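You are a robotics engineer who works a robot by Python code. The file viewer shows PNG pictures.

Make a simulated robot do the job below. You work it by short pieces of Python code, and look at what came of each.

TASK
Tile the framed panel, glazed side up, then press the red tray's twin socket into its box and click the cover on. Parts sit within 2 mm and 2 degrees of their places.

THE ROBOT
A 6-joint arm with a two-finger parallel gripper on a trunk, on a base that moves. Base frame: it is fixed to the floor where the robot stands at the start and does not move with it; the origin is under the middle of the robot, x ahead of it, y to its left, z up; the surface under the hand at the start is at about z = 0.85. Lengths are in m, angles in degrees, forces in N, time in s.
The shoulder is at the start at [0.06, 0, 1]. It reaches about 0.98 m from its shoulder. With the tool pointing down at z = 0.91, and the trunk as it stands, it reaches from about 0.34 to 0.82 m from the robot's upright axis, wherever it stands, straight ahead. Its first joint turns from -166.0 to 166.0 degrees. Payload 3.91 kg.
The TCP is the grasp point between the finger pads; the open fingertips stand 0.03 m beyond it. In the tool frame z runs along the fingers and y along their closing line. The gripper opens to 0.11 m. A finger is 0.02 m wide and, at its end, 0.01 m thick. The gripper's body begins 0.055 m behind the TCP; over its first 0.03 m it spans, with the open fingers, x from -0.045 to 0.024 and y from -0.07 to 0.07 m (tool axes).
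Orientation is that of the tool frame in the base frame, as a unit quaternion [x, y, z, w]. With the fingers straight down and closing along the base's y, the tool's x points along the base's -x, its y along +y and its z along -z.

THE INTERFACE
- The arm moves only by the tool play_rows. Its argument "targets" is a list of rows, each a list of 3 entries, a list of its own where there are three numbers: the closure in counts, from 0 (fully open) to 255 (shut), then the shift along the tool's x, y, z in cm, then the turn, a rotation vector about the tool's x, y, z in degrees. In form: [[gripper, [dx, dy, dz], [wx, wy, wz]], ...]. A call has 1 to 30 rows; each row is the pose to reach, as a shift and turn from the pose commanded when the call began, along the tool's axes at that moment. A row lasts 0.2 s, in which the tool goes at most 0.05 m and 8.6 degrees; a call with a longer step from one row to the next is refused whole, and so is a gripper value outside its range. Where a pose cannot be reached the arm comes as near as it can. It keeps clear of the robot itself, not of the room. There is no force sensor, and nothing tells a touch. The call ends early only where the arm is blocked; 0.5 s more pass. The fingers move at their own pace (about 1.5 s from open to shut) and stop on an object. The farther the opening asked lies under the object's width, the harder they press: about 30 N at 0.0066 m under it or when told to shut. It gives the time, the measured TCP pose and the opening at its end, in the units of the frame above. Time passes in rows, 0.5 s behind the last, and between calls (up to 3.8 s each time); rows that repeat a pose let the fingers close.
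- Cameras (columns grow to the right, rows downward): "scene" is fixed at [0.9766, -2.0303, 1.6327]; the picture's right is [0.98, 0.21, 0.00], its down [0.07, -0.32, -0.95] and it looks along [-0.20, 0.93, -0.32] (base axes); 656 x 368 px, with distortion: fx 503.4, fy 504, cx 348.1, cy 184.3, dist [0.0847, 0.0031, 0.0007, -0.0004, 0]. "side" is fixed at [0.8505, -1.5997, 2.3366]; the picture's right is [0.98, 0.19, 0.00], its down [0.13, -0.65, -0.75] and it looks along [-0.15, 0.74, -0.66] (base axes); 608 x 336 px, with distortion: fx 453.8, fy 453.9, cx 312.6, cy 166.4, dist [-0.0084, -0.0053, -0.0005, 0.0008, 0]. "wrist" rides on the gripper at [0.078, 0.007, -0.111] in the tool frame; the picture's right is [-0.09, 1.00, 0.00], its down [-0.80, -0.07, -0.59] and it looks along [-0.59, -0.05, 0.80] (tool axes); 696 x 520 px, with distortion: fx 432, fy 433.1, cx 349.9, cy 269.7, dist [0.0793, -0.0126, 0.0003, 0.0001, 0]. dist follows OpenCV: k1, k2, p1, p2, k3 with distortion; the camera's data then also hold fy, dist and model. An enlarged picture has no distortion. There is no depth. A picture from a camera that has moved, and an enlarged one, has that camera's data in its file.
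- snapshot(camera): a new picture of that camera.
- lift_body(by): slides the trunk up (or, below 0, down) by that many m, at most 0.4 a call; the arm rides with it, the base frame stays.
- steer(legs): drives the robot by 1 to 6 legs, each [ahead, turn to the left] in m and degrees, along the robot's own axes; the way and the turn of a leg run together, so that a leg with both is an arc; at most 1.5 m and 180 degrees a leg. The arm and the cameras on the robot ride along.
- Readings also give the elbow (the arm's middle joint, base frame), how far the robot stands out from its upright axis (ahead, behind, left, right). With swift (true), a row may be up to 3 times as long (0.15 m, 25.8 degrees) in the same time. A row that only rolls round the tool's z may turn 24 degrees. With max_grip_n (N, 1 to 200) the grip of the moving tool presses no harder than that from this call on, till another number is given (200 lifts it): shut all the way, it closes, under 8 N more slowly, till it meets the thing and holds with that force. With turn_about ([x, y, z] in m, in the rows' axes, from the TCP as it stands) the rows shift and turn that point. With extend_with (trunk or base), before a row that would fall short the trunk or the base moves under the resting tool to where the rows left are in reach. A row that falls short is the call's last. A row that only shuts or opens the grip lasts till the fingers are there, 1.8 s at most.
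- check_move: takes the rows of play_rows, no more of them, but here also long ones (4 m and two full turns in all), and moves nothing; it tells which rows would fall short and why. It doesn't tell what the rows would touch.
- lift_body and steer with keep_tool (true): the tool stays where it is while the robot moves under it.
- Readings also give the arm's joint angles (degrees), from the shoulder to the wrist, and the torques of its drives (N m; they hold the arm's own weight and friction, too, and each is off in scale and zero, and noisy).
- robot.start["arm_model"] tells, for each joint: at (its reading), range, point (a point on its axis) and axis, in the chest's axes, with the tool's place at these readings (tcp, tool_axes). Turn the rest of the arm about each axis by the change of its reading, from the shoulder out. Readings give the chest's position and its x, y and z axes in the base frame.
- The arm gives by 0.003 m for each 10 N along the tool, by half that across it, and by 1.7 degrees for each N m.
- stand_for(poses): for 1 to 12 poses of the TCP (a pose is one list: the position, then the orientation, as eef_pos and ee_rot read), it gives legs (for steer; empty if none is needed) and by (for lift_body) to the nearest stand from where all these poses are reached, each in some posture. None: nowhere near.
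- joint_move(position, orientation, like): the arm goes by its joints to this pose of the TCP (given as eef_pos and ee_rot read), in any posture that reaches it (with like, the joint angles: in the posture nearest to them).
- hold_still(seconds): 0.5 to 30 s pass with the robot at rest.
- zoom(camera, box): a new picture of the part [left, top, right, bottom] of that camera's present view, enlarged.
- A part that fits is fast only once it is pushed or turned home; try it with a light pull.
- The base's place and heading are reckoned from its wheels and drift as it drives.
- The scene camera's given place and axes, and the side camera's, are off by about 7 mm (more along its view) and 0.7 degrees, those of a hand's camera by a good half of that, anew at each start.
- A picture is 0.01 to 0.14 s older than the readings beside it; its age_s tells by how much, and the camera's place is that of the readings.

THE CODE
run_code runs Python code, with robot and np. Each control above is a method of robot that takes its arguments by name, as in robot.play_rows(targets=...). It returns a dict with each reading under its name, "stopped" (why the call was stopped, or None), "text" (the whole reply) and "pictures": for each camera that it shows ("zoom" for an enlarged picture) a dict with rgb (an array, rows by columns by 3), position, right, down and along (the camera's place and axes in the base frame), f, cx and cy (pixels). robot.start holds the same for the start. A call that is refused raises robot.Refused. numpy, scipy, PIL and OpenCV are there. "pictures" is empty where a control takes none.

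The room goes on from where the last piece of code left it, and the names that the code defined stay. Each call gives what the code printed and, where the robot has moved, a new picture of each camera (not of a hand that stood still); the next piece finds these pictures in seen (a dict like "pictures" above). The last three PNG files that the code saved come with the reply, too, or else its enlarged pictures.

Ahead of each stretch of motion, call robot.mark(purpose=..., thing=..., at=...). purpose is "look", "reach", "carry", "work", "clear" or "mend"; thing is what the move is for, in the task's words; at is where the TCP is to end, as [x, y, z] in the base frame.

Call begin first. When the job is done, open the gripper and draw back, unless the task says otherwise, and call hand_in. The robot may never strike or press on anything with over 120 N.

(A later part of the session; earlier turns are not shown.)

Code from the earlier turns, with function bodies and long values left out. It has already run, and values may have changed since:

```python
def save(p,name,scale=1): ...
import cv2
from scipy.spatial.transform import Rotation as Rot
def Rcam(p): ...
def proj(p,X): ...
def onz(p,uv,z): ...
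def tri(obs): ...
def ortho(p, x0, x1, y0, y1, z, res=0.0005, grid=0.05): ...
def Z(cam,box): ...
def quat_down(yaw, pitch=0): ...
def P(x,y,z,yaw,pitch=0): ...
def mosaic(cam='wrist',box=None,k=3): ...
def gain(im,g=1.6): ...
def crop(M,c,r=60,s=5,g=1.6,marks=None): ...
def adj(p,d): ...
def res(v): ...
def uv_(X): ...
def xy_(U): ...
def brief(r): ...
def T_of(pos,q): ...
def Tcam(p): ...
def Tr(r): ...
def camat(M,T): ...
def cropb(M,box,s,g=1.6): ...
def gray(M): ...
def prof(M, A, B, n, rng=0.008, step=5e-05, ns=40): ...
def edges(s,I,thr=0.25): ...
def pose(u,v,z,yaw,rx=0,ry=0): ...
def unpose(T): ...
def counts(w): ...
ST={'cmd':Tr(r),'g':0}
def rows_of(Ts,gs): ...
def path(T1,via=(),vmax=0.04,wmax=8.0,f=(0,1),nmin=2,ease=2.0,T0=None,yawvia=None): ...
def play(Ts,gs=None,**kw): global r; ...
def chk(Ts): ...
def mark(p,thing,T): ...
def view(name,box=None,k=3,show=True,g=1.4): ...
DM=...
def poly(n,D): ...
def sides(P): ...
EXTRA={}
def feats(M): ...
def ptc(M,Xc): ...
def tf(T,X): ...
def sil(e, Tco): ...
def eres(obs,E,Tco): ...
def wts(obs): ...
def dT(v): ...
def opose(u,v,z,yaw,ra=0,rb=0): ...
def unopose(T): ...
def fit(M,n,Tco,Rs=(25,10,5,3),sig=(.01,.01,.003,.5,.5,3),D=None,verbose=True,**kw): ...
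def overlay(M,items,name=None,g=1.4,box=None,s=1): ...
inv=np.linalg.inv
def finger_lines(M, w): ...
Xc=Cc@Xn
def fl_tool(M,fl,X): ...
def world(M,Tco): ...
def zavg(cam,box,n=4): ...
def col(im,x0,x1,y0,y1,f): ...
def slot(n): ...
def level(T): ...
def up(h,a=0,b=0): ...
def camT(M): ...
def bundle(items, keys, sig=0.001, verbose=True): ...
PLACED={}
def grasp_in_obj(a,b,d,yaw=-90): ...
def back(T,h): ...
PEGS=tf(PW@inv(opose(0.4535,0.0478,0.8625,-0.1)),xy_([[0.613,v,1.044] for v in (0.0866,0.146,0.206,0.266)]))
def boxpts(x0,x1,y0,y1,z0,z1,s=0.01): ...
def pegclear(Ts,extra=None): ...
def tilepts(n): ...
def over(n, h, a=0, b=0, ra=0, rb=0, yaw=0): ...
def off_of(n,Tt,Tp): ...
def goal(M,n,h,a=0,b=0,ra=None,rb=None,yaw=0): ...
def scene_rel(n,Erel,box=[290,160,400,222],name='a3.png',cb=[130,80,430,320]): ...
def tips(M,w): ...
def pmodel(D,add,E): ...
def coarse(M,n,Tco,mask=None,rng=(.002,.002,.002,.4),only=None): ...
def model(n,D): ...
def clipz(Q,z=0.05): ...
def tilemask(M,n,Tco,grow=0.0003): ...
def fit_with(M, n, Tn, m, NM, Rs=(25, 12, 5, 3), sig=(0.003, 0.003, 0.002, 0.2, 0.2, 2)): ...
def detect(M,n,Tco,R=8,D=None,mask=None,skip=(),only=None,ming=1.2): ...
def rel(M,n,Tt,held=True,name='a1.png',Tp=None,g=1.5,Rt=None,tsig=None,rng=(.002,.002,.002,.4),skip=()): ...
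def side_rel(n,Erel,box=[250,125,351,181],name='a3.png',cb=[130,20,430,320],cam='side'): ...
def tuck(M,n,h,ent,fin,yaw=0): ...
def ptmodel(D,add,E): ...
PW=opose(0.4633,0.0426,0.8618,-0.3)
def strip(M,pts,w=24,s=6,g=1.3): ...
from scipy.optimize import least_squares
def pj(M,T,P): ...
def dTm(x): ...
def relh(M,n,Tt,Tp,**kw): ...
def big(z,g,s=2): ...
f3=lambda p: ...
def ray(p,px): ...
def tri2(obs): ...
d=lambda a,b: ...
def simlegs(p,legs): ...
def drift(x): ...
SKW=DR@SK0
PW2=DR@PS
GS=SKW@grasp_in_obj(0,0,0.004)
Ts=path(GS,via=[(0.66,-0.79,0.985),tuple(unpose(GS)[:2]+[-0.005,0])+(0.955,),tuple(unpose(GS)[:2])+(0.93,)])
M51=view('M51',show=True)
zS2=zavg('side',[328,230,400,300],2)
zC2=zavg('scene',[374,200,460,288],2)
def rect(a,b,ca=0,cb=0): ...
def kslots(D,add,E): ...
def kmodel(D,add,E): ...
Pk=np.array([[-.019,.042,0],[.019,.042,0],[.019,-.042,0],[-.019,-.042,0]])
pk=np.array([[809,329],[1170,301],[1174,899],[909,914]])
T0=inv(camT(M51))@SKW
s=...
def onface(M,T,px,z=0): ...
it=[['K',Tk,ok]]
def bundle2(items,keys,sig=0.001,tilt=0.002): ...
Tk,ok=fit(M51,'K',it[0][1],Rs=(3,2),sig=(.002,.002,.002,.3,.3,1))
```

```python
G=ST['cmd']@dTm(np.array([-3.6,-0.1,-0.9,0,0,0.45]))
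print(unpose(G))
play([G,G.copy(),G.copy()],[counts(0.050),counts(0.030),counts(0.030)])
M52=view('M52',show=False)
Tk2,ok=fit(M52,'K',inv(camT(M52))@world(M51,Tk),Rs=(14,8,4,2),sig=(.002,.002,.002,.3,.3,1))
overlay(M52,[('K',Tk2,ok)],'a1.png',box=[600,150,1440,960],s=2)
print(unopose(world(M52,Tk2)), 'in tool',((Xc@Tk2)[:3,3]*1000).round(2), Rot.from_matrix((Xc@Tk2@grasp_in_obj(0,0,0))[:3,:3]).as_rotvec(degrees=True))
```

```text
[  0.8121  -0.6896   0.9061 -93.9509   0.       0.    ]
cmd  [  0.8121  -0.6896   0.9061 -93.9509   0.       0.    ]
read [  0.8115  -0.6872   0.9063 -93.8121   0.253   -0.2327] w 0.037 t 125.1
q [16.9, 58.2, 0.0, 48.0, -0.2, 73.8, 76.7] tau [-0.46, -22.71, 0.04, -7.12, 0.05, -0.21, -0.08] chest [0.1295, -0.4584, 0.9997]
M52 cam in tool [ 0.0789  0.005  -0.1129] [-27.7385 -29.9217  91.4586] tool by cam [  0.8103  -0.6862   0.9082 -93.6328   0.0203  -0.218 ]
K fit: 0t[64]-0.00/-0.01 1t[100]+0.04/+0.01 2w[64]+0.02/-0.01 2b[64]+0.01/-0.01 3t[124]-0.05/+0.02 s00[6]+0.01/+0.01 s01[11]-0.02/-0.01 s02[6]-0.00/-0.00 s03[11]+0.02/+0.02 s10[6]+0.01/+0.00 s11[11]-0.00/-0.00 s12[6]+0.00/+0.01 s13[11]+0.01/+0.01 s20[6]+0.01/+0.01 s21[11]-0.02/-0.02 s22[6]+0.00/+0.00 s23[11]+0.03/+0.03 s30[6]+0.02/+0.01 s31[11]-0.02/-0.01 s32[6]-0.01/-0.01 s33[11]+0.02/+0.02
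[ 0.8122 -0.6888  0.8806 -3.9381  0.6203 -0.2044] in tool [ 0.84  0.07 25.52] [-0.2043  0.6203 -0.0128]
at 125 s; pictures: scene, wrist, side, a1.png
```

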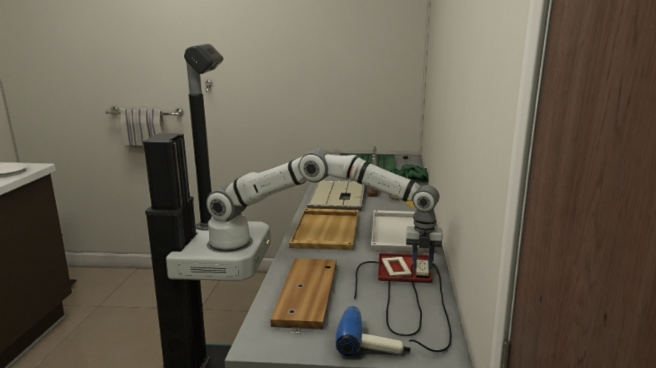

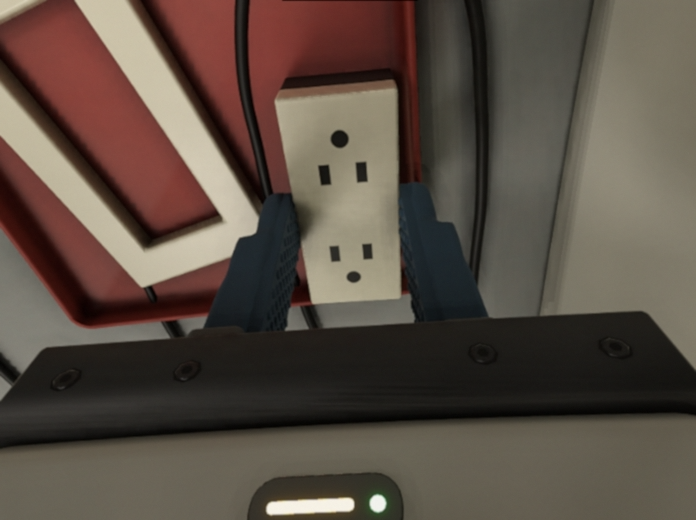

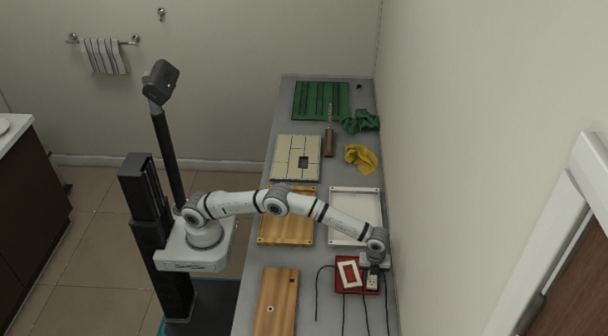

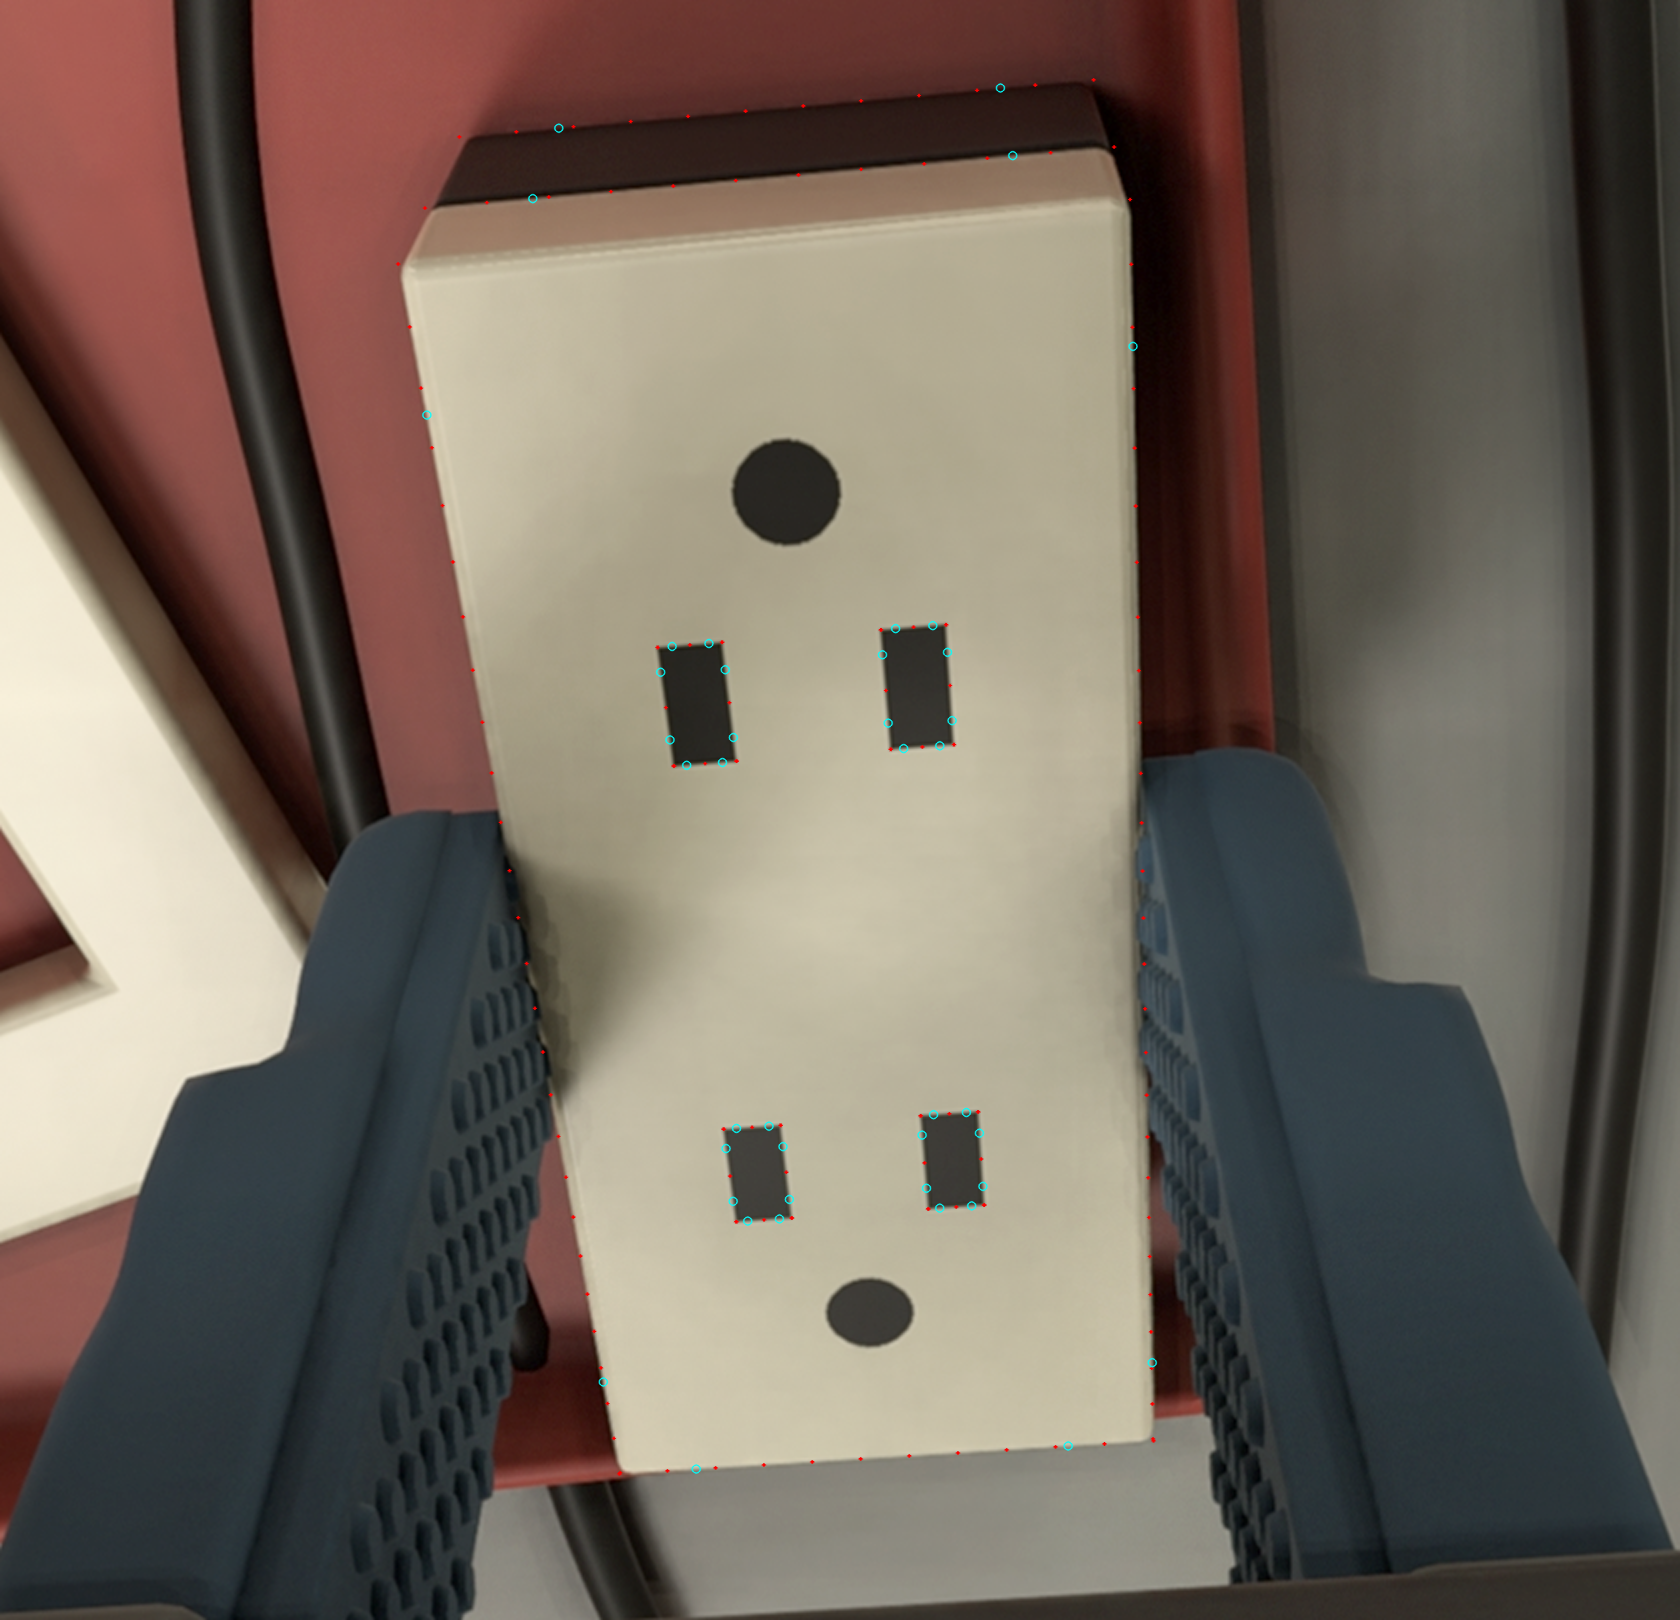

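```python
PEGS=tf(PW2@inv(PW),PEGS); print(uv_(PEGS).round(3))
BOXC=np.array([(DM['ba0']+DM['ba1'])/2,(DM['bb0']+DM['bb1'])/2,DM['bh']])
def kover(h,a=0,b=0,ra=0,rb=0,yaw=0,H=None):
    # socket pose in the panel, set by the middle of its underside, h above the box's rim
    W=np.eye(4); W[:3,3]=BOXC+[a,b,h]; W[:3,:3]=Rot.from_rotvec([ra,rb,yaw],degrees=True).as_matrix()
    return W@up(DM['sH'] if H is None else H)
Hk=PW2@kover(0.0045)@inv(Xc@Tk2); p=unpose(Hk); print(p)
Hk=pose(p[0],p[1],p[2],p[3],0,0)
p0=unpose(ST['cmd'])
Ts=path(Hk,via=[(p0[0],p0[1],0.935),(p0[0]-0.015,p0[1]+0.025,0.968),(0.66,-0.40,0.975),(0.54,-0.10,0.975),(p[0],p[1]-0.003,0.965),(p[0],p[1],0.945)])
ex=tf(Xc@Tk2,[[x,y,-DM['sH']] for x,y in rect(.019,.042)])
print(pegclear(Ts,ex))
for T in Ts: print(unpose(T).round(3))
chk(Ts)
mark('carry','twin socket into its box',Hk@dTm(np.array([0,0,23.,0,0,0])))
play(Ts)
M53=view('M53',show=True)
```

```text
[[0.633 0.077 1.044]
 [0.633 0.136 1.044]
 [0.633 0.196 1.044]
 [0.633 0.256 1.044]]
[  0.5098  -0.0129   0.9261 -90.0737   0.2042  -0.6203]
[671. 663. 632. 596. 559. 522. 485. 449. 412. 376. 341. 306. 271. 236. 201. 166. 134. 105.  84.  76.  83.  80.  80.]
[  0.812  -0.689   0.916 -93.905   0.      0.   ]
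[  0.808  -0.682   0.943 -93.766   0.      0.   ]
[  0.792  -0.654   0.961 -93.582   0.      0.   ]
[  0.774  -0.62    0.966 -93.397   0.      0.   ]
[  0.756  -0.586   0.969 -93.212   0.      0.   ]
[  0.739  -0.552   0.971 -93.028   0.      0.   ]
[  0.721  -0.517   0.972 -92.843   0.      0.   ]
[  0.704  -0.483   0.973 -92.658   0.      0.   ]
[  0.687  -0.448   0.973 -92.474   0.      0.   ]
[  0.67   -0.413   0.974 -92.289   0.      0.   ]
[  0.654  -0.378   0.974 -92.105   0.      0.   ]
[  0.639  -0.343   0.975 -91.92    0.      0.   ]
[  0.624  -0.307   0.975 -91.735   0.      0.   ]
[  0.609  -0.272   0.975 -91.551   0.      0.   ]
[  0.594  -0.236   0.975 -91.366   0.      0.   ]
[  0.58   -0.2     0.975 -91.181   0.      0.   ]
[  0.566  -0.164   0.974 -90.997   0.      0.   ]
[  0.552  -0.128   0.974 -90.812   0.      0.   ]
[  0.538  -0.092   0.973 -90.628   0.      0.   ]
[  0.524  -0.056   0.97  -90.443   0.      0.   ]
[  0.512  -0.021   0.962 -90.258   0.      0.   ]
[  0.51   -0.013   0.936 -90.12    0.      0.   ]
[  0.51   -0.013   0.926 -90.074   0.      0.   ]
23 every row is in reach
cmd  [  0.5098  -0.0129   0.9261 -90.0737   0.       0.    ]
read [  0.507   -0.0126   0.9238 -89.9209   0.1737  -0.1493] w 0.037 t 130.2
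q [-50.1, 37.0, 0.0, 85.3, 0.0, 57.8, 139.7] tau [-0.09, -18.2, 0.18, -7.17, -0.03, -0.06, -0.12] chest [0.1294, -0.4583, 0.9997]
M53 cam in tool [ 0.0792  0.0081 -0.1138] [-27.6726 -30.1465  91.4497] tool by cam [  0.5084  -0.0115   0.9267 -89.8082   0.1129  -0.2277]
at 130 s; pictures: scene, wrist, side, M53.png
```

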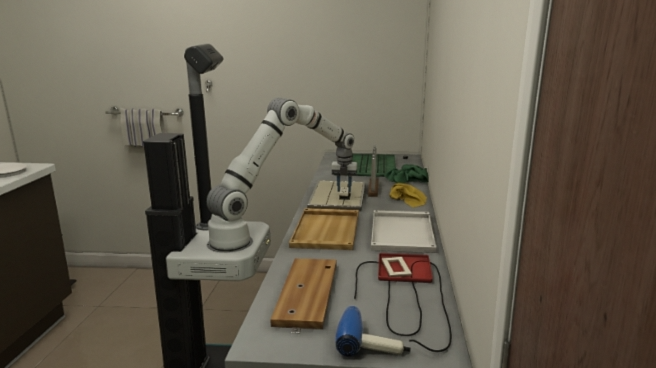

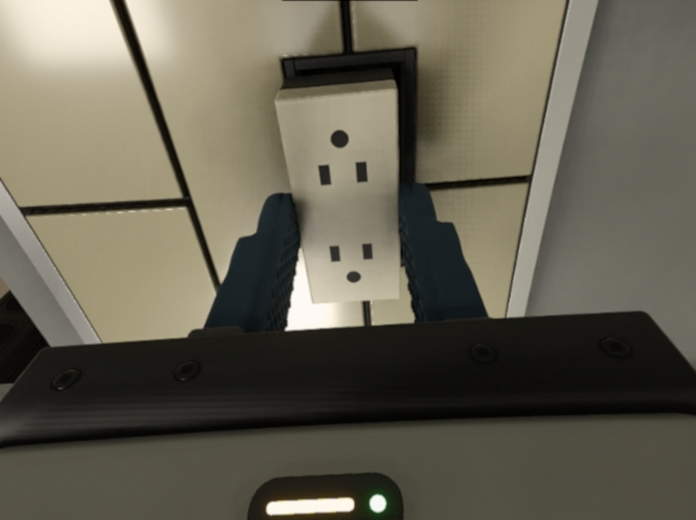

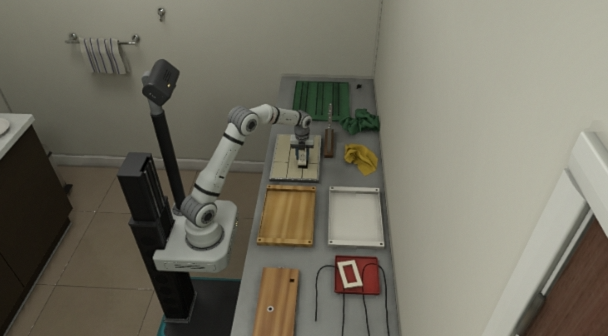

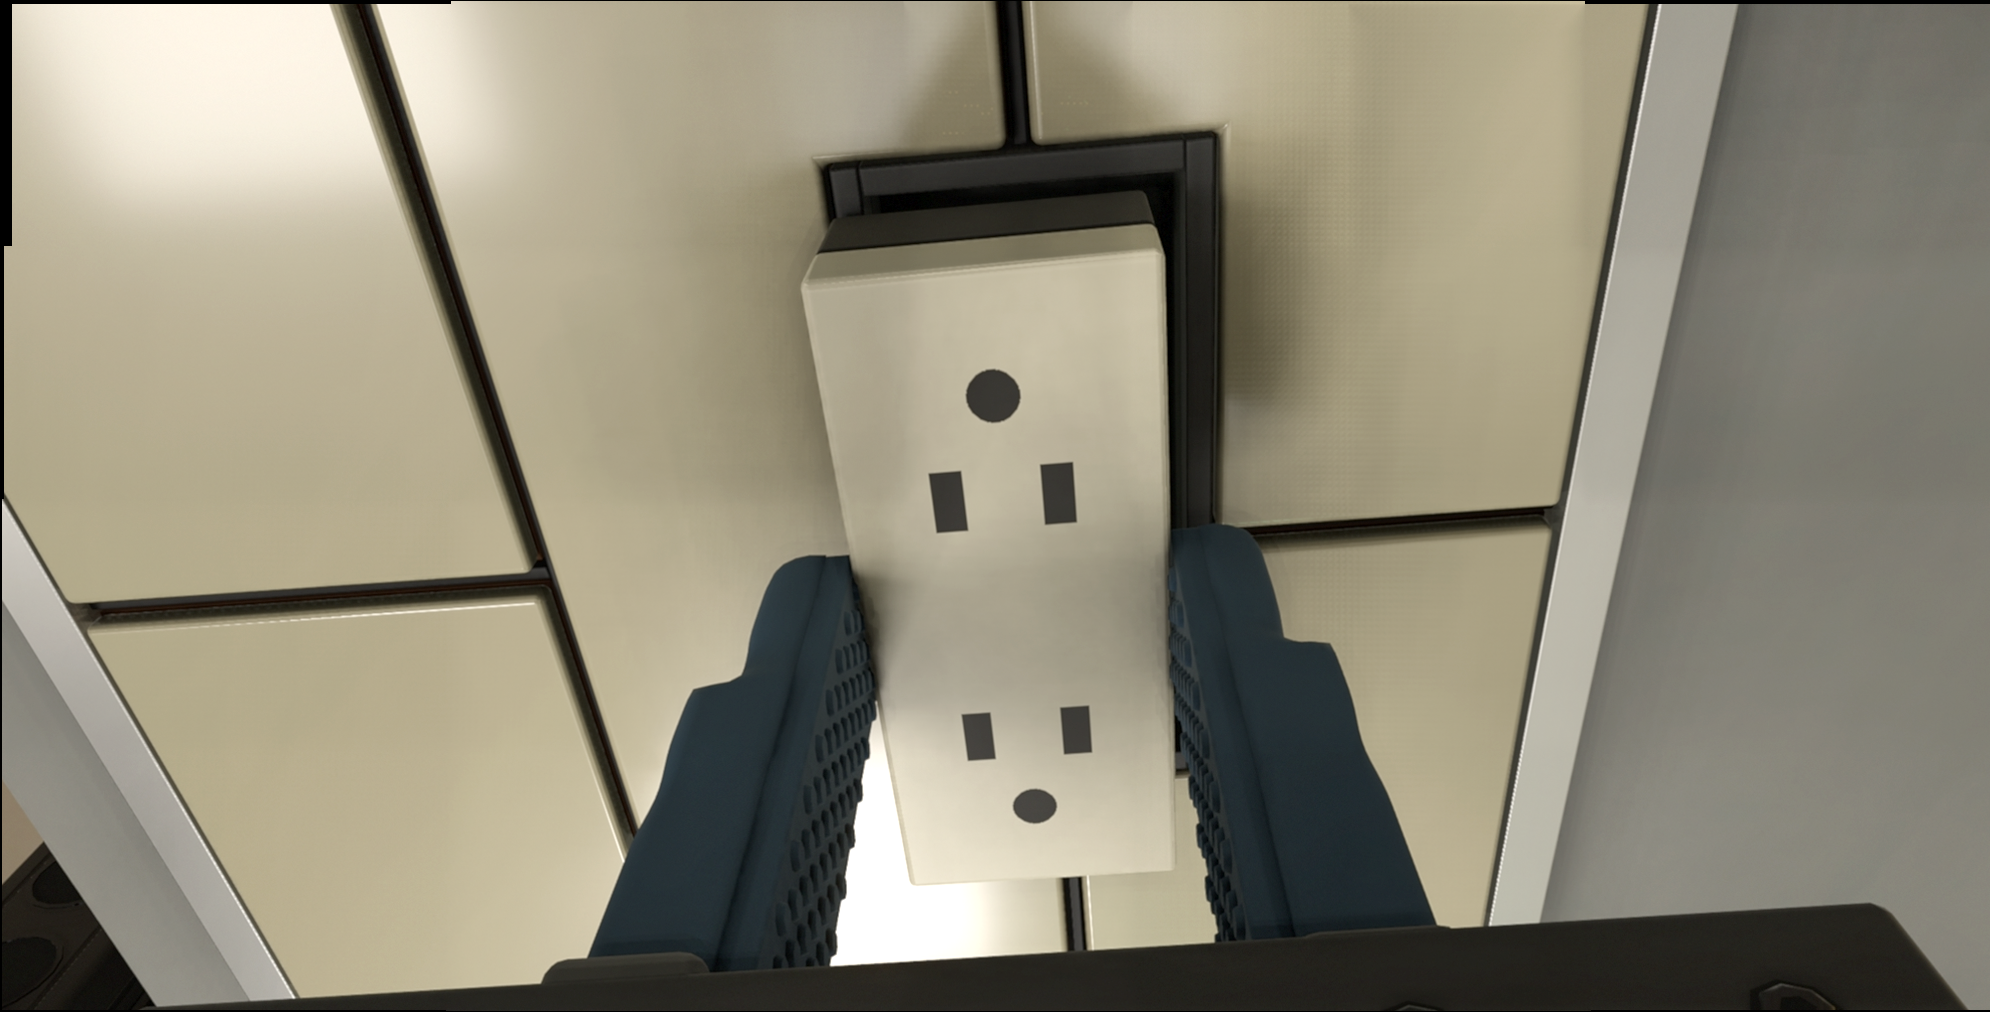

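```python
def boxmask(M,T,a,b,h,grow=0.0003):
    P_=np.array([[x,y,z] for x,y in rect(a+grow,b+grow) for z in (grow,-h-grow)]); m=np.zeros(M['rgb'].shape[:2],np.uint8)
    cv2.fillConvexPoly(m,cv2.convexHull(ptc(M,tf(T,P_)).round().astype(np.int32)),1); return m>0
def panelfit(M,Tp,m1,rng=(.002,.002,.002,.4),skip=(),sig=(.001,.001,.001,.2,.2,.3),docoarse=True):
    m=m1.copy()
    for k,S in PLACED.items(): m|=tilemask(M,k,Tp@S,-0.0025)
    c=np.eye(4); c[:3,3]=BOXC
    EXTRA['Pc']=lambda D,add,E:{k:(e[0]-c[:3,3],e[1]-c[:3,3])+e[2:] for k,e in ptmodel(D,add,E).items() if k[0] not in ('r2a','r2b','x3')}
    Tpc=coarse(M,'Pc',Tp@c,m1,rng) if docoarse else Tp@c; Tp=Tpc@inv(c)
    m=m1.copy()
    for k,S in PLACED.items(): m|=tilemask(M,k,Tp@S,-0.0003)
    Tpc,op=fit(M,'Pc',Tpc,Rs=(4,2.5),sig=sig,mask=(m,m1),skip=skip); return Tpc@inv(c),op
def koff(Tk,Tp):
    E=inv(Tp)@Tk@up(-DM['sH']); return np.r_[(E[:3,3]-BOXC)*1000,Rot.from_matrix(E[:3,:3]).as_rotvec(degrees=True)]
def krel(M,Tk,Tp,name='a1.png',box=None,s=1,Rk=(3,2),kskip=((2,'b'),),**kw):
    Tk,ok=fit(M,'K',Tk,Rs=Rk,sig=(.0005,.0005,.0005,.3,.3,.3),skip=kskip)
    Tp,op=panelfit(M,Tp,boxmask(M,Tk,DM['sW']/2,DM['sL']/2,DM['sH']),**kw)
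    e=koff(Tk,Tp); M['rel']=(Tk,Tp,e); M['obs']=(ok,op)
    print('socket underside off the rim: a,b,h',e[:3].round(2),'ra,rb,yaw',e[3:].round(2),'| in tool',((Xc@Tk)[:3,3]*1000).round(2),Rot.from_matrix((Xc@Tk@grasp_in_obj(0,0,0))[:3,:3]).as_rotvec(degrees=True).round(2),'\n panel(cmd)',unopose(world(M,Tp)),'panel(cam)',unopose(Tcam(M)@Tp))
    if name: overlay(M,[('K',Tk,ok),('PT',Tp,op)],name,g=1.6,box=box,s=s)
    return Tk,Tp,e
Tp0=inv(camT(M53))@PW2@up(0,0.003,0)
Tk3,Tp,e=krel(M53,Tk2,Tp0,rng=(.003,.003,.003,.6))
save(gain(cv2.resize(M53['rgb'][100:330,780:1260],None,fx=4,fy=4,interpolation=cv2.INTER_CUBIC),3.5),'a2.png')
```

```text
K fit: 0t[36]-0.01/-0.01 1t[74]+0.03/+0.00 2w[64]+0.03/-0.01 3t[59]-0.03/-0.07 s00[6]+0.03/+0.03 s01[11]-0.03/-0.02 s02[6]-0.02/-0.02 s03[11]+0.03/+0.04 s10[6]+0.02/+0.01 s11[11]-0.01/-0.00 s12[6]+0.00/-0.00 s13[11]+0.02/+0.02 s20[6]+0.02/+0.02 s21[11]-0.02/-0.03 s22[6]+0.01/+0.00 s23[11]+0.04/+0.04 s30[6]+0.03/+0.03 s31[11]-0.03/-0.03 s32[6]-0.01/-0.02 s33[11]+0.04/+0.04
Pc fit: box2f[78]-0.03/-0.18 fr1f[229]-0.11/-0.08 fr3f[27]-0.02/-0.01 fo1t[272]-0.02/-0.02 fo3t[157]-0.10/-0.09 bi1f[62]-0.35/-0.30 bi2t[47]-0.23/-0.15 TE4t[32]-0.00/+0.05 TE7t[233]+0.03/+0.27 TB3t[145]-0.02/+0.01 TA0t[128]-0.03/+0.02 TA3t[27]+0.06/+0.08 TD0t[80]+0.20/+0.17 TD1t[114]-0.14/-0.13 TD3t[23]+0.01/+0.01 TD4t[31]-0.10/-0.16 TF1t[141]-0.02/-0.30 TF5t[26]-0.03/-0.09
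socket underside off the rim: a,b,h [-3.93 -0.73  2.42] ra,rb,yaw [0.35 0.04 0.38] | in tool [ 0.84  0.08 25.58] [-0.25  0.62 -0.  ] 
 panel(cmd) [ 0.4778  0.0393  0.8641 -0.4487  0.2731 -0.2882] panel(cam) [ 0.4753  0.0397  0.8618 -0.453   0.0441 -0.1779]
at 130 s; pictures: a1.png, a2.png
```

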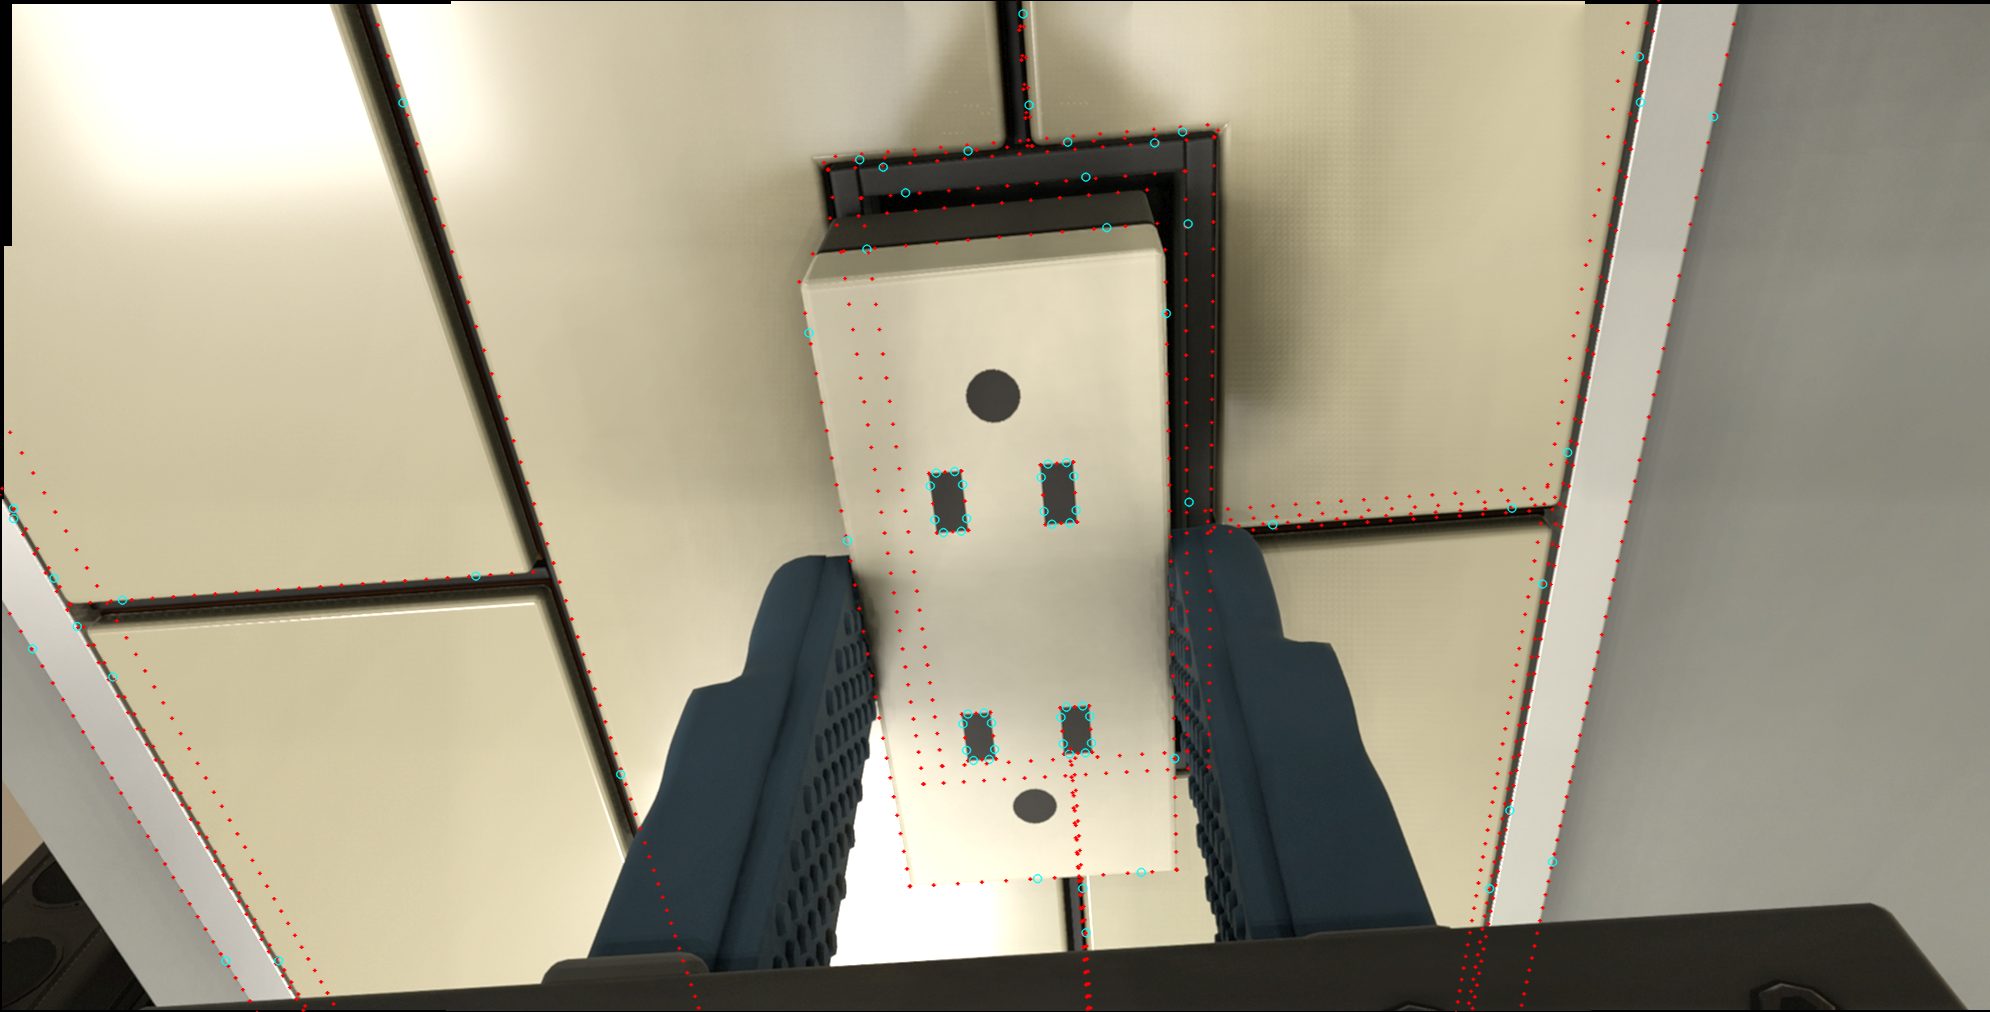

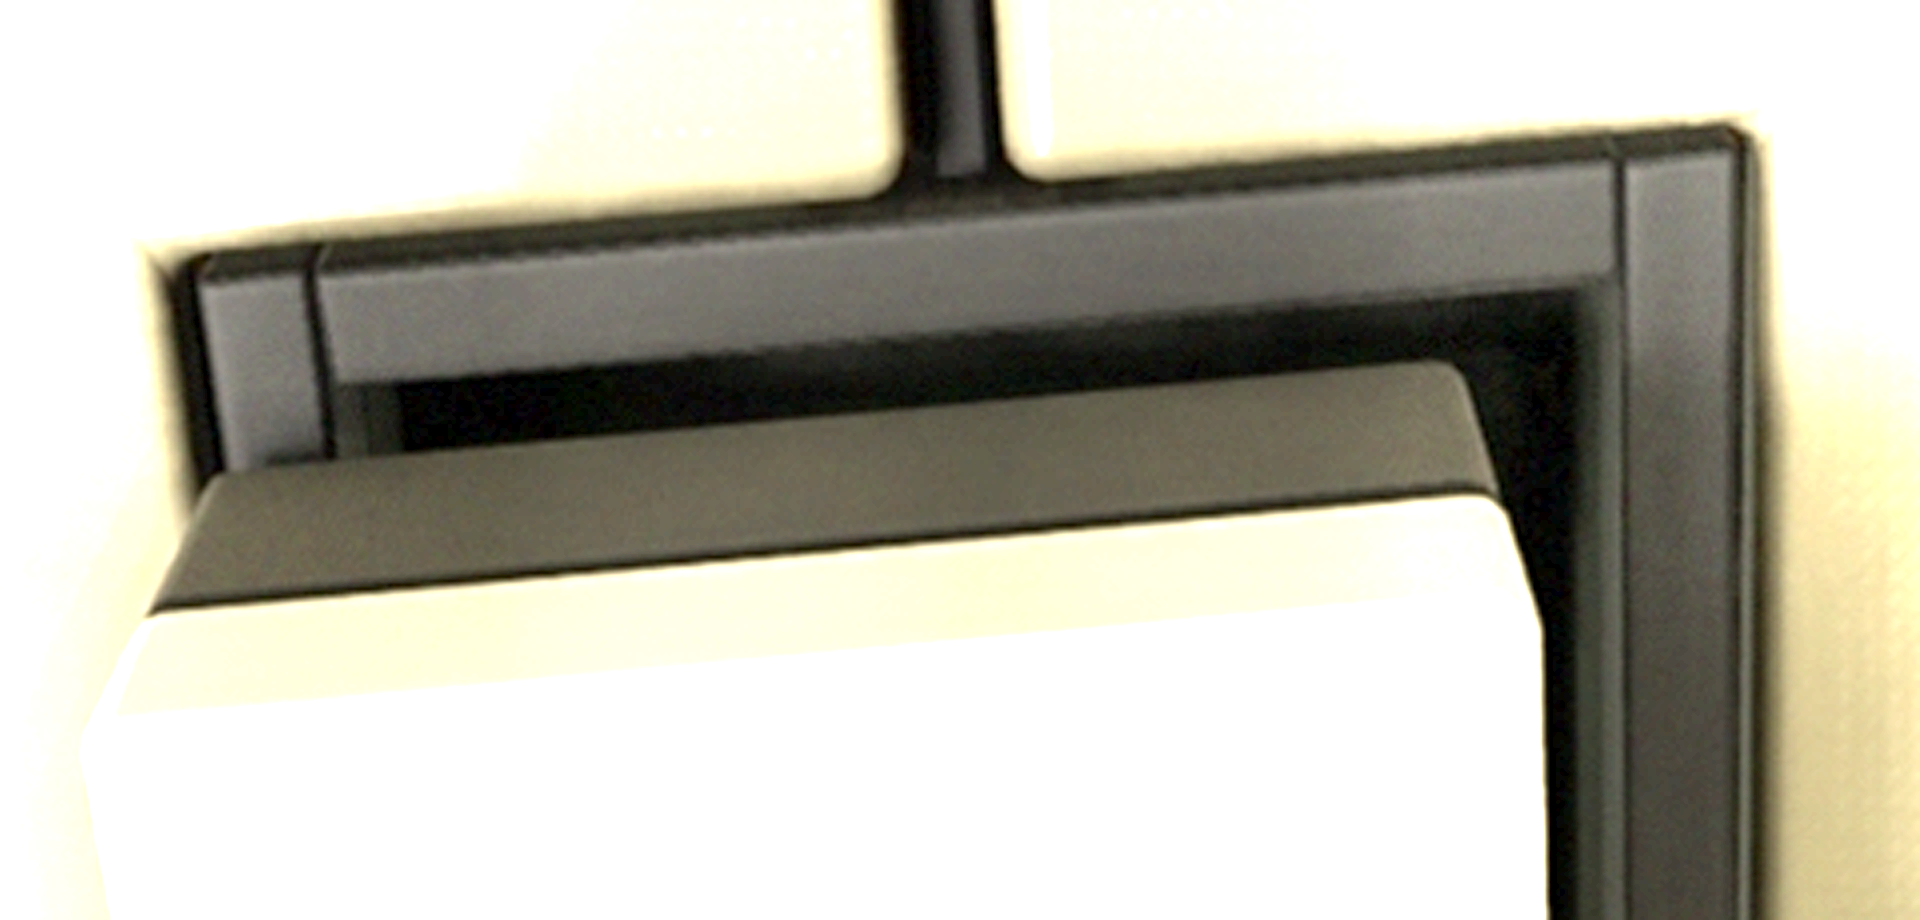

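```python
def kgoal(M,h,a=0,b=0,ra=None,rb=None,yaw=0):
    Tk,Tp,e=M['rel']
    return world(M,Tp)@kover(h,a,b,e[3] if ra is None else ra,e[4] if rb is None else rb,yaw)@inv(world(M,Tk))@M['cmd']
play([kgoal(M53,0.0023,-0.0012,-0.0002,yaw=0.1),kgoal(M53,0.0014,0.0,0.0,yaw=0)])
M54=view('M54',show=False)
Tk3,Tp,e=krel(M54,M53['rel'][0],inv(camT(M54))@world(M53,M53['rel'][1]))
save(gain(cv2.resize(M54['rgb'][100:330,760:1240],None,fx=4,fy=4,interpolation=cv2.INTER_CUBIC),3.5),'a2.png')
```

```text
cmd  [  0.5137  -0.0122   0.9251 -90.4497   0.0029   0.0018]
read [  0.5111  -0.0103   0.9245 -90.4055   0.0981  -0.2366] w 0.037 t 131.0
q [-49.8, 37.6, 0.0, 84.5, 0.0, 58.2, 139.9] tau [-0.27, -18.7, 0.1, -6.65, -0.06, -0.15, -0.09] chest [0.1295, -0.4584, 0.9996]
M54 cam in tool [ 0.0765  0.0097 -0.1146] [-27.4925 -30.196   91.5634] tool by cam [  0.5137  -0.0118   0.9281 -90.4305   0.1372  -0.2206]
K fit: 0t[36]+0.01/-0.02 1t[80]+0.02/+0.01 2w[64]+0.02/-0.01 3t[85]-0.03/-0.00 s00[6]+0.02/+0.02 s01[11]-0.01/-0.01 s02[6]-0.01/-0.01 s03[11]+0.02/+0.02 s10[6]+0.02/+0.01 s11[11]+0.00/+0.00 s12[6]+0.01/+0.00 s13[11]+0.01/+0.01 s20[6]+0.02/+0.01 s21[11]-0.01/-0.01 s22[6]+0.01/+0.01 s23[11]+0.03/+0.03 s30[6]+0.02/+0.02 s31[11]-0.01/-0.01 s32[6]-0.00/-0.01 s33[11]+0.02/+0.02
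Pc fit: box2f[79]-0.02/-0.16 fr1f[235]-0.12/-0.11 fr3f[8]-0.03/-0.02 fo1t[272]-0.03/+0.01 fo3t[139]-0.06/-0.08 bi2t[30]-0.24/-0.21 TE4t[32]+0.01/+0.03 TE7t[248]-0.00/+0.25 TB3t[141]+0.00/+0.01 TA0t[128]-0.01/+0.03 TA3t[13]+0.10/+0.11 TD0t[69]+0.15/+0.11 TD1t[115]-0.13/-0.11 TD3t[25]-0.06/-0.05 TD4t[33]-0.11/-0.18 TF1t[140]-0.02/-0.31 TF5t[27]-0.09/-0.15
socket underside off the rim: a,b,h [1.   0.01 1.91] ra,rb,yaw [ 0.34  0.18 -0.1 ] | in tool [ 0.86  0.07 25.53] [-0.21  0.64 -0.01] 
 panel(cmd) [ 0.4767  0.0392  0.8636 -0.3427  0.3026 -0.3852] panel(cam) [ 0.4757  0.0389  0.8637 -0.593   0.0799 -0.2516]
at 131 s; pictures: scene, wrist, side, a1.png, a2.png
```

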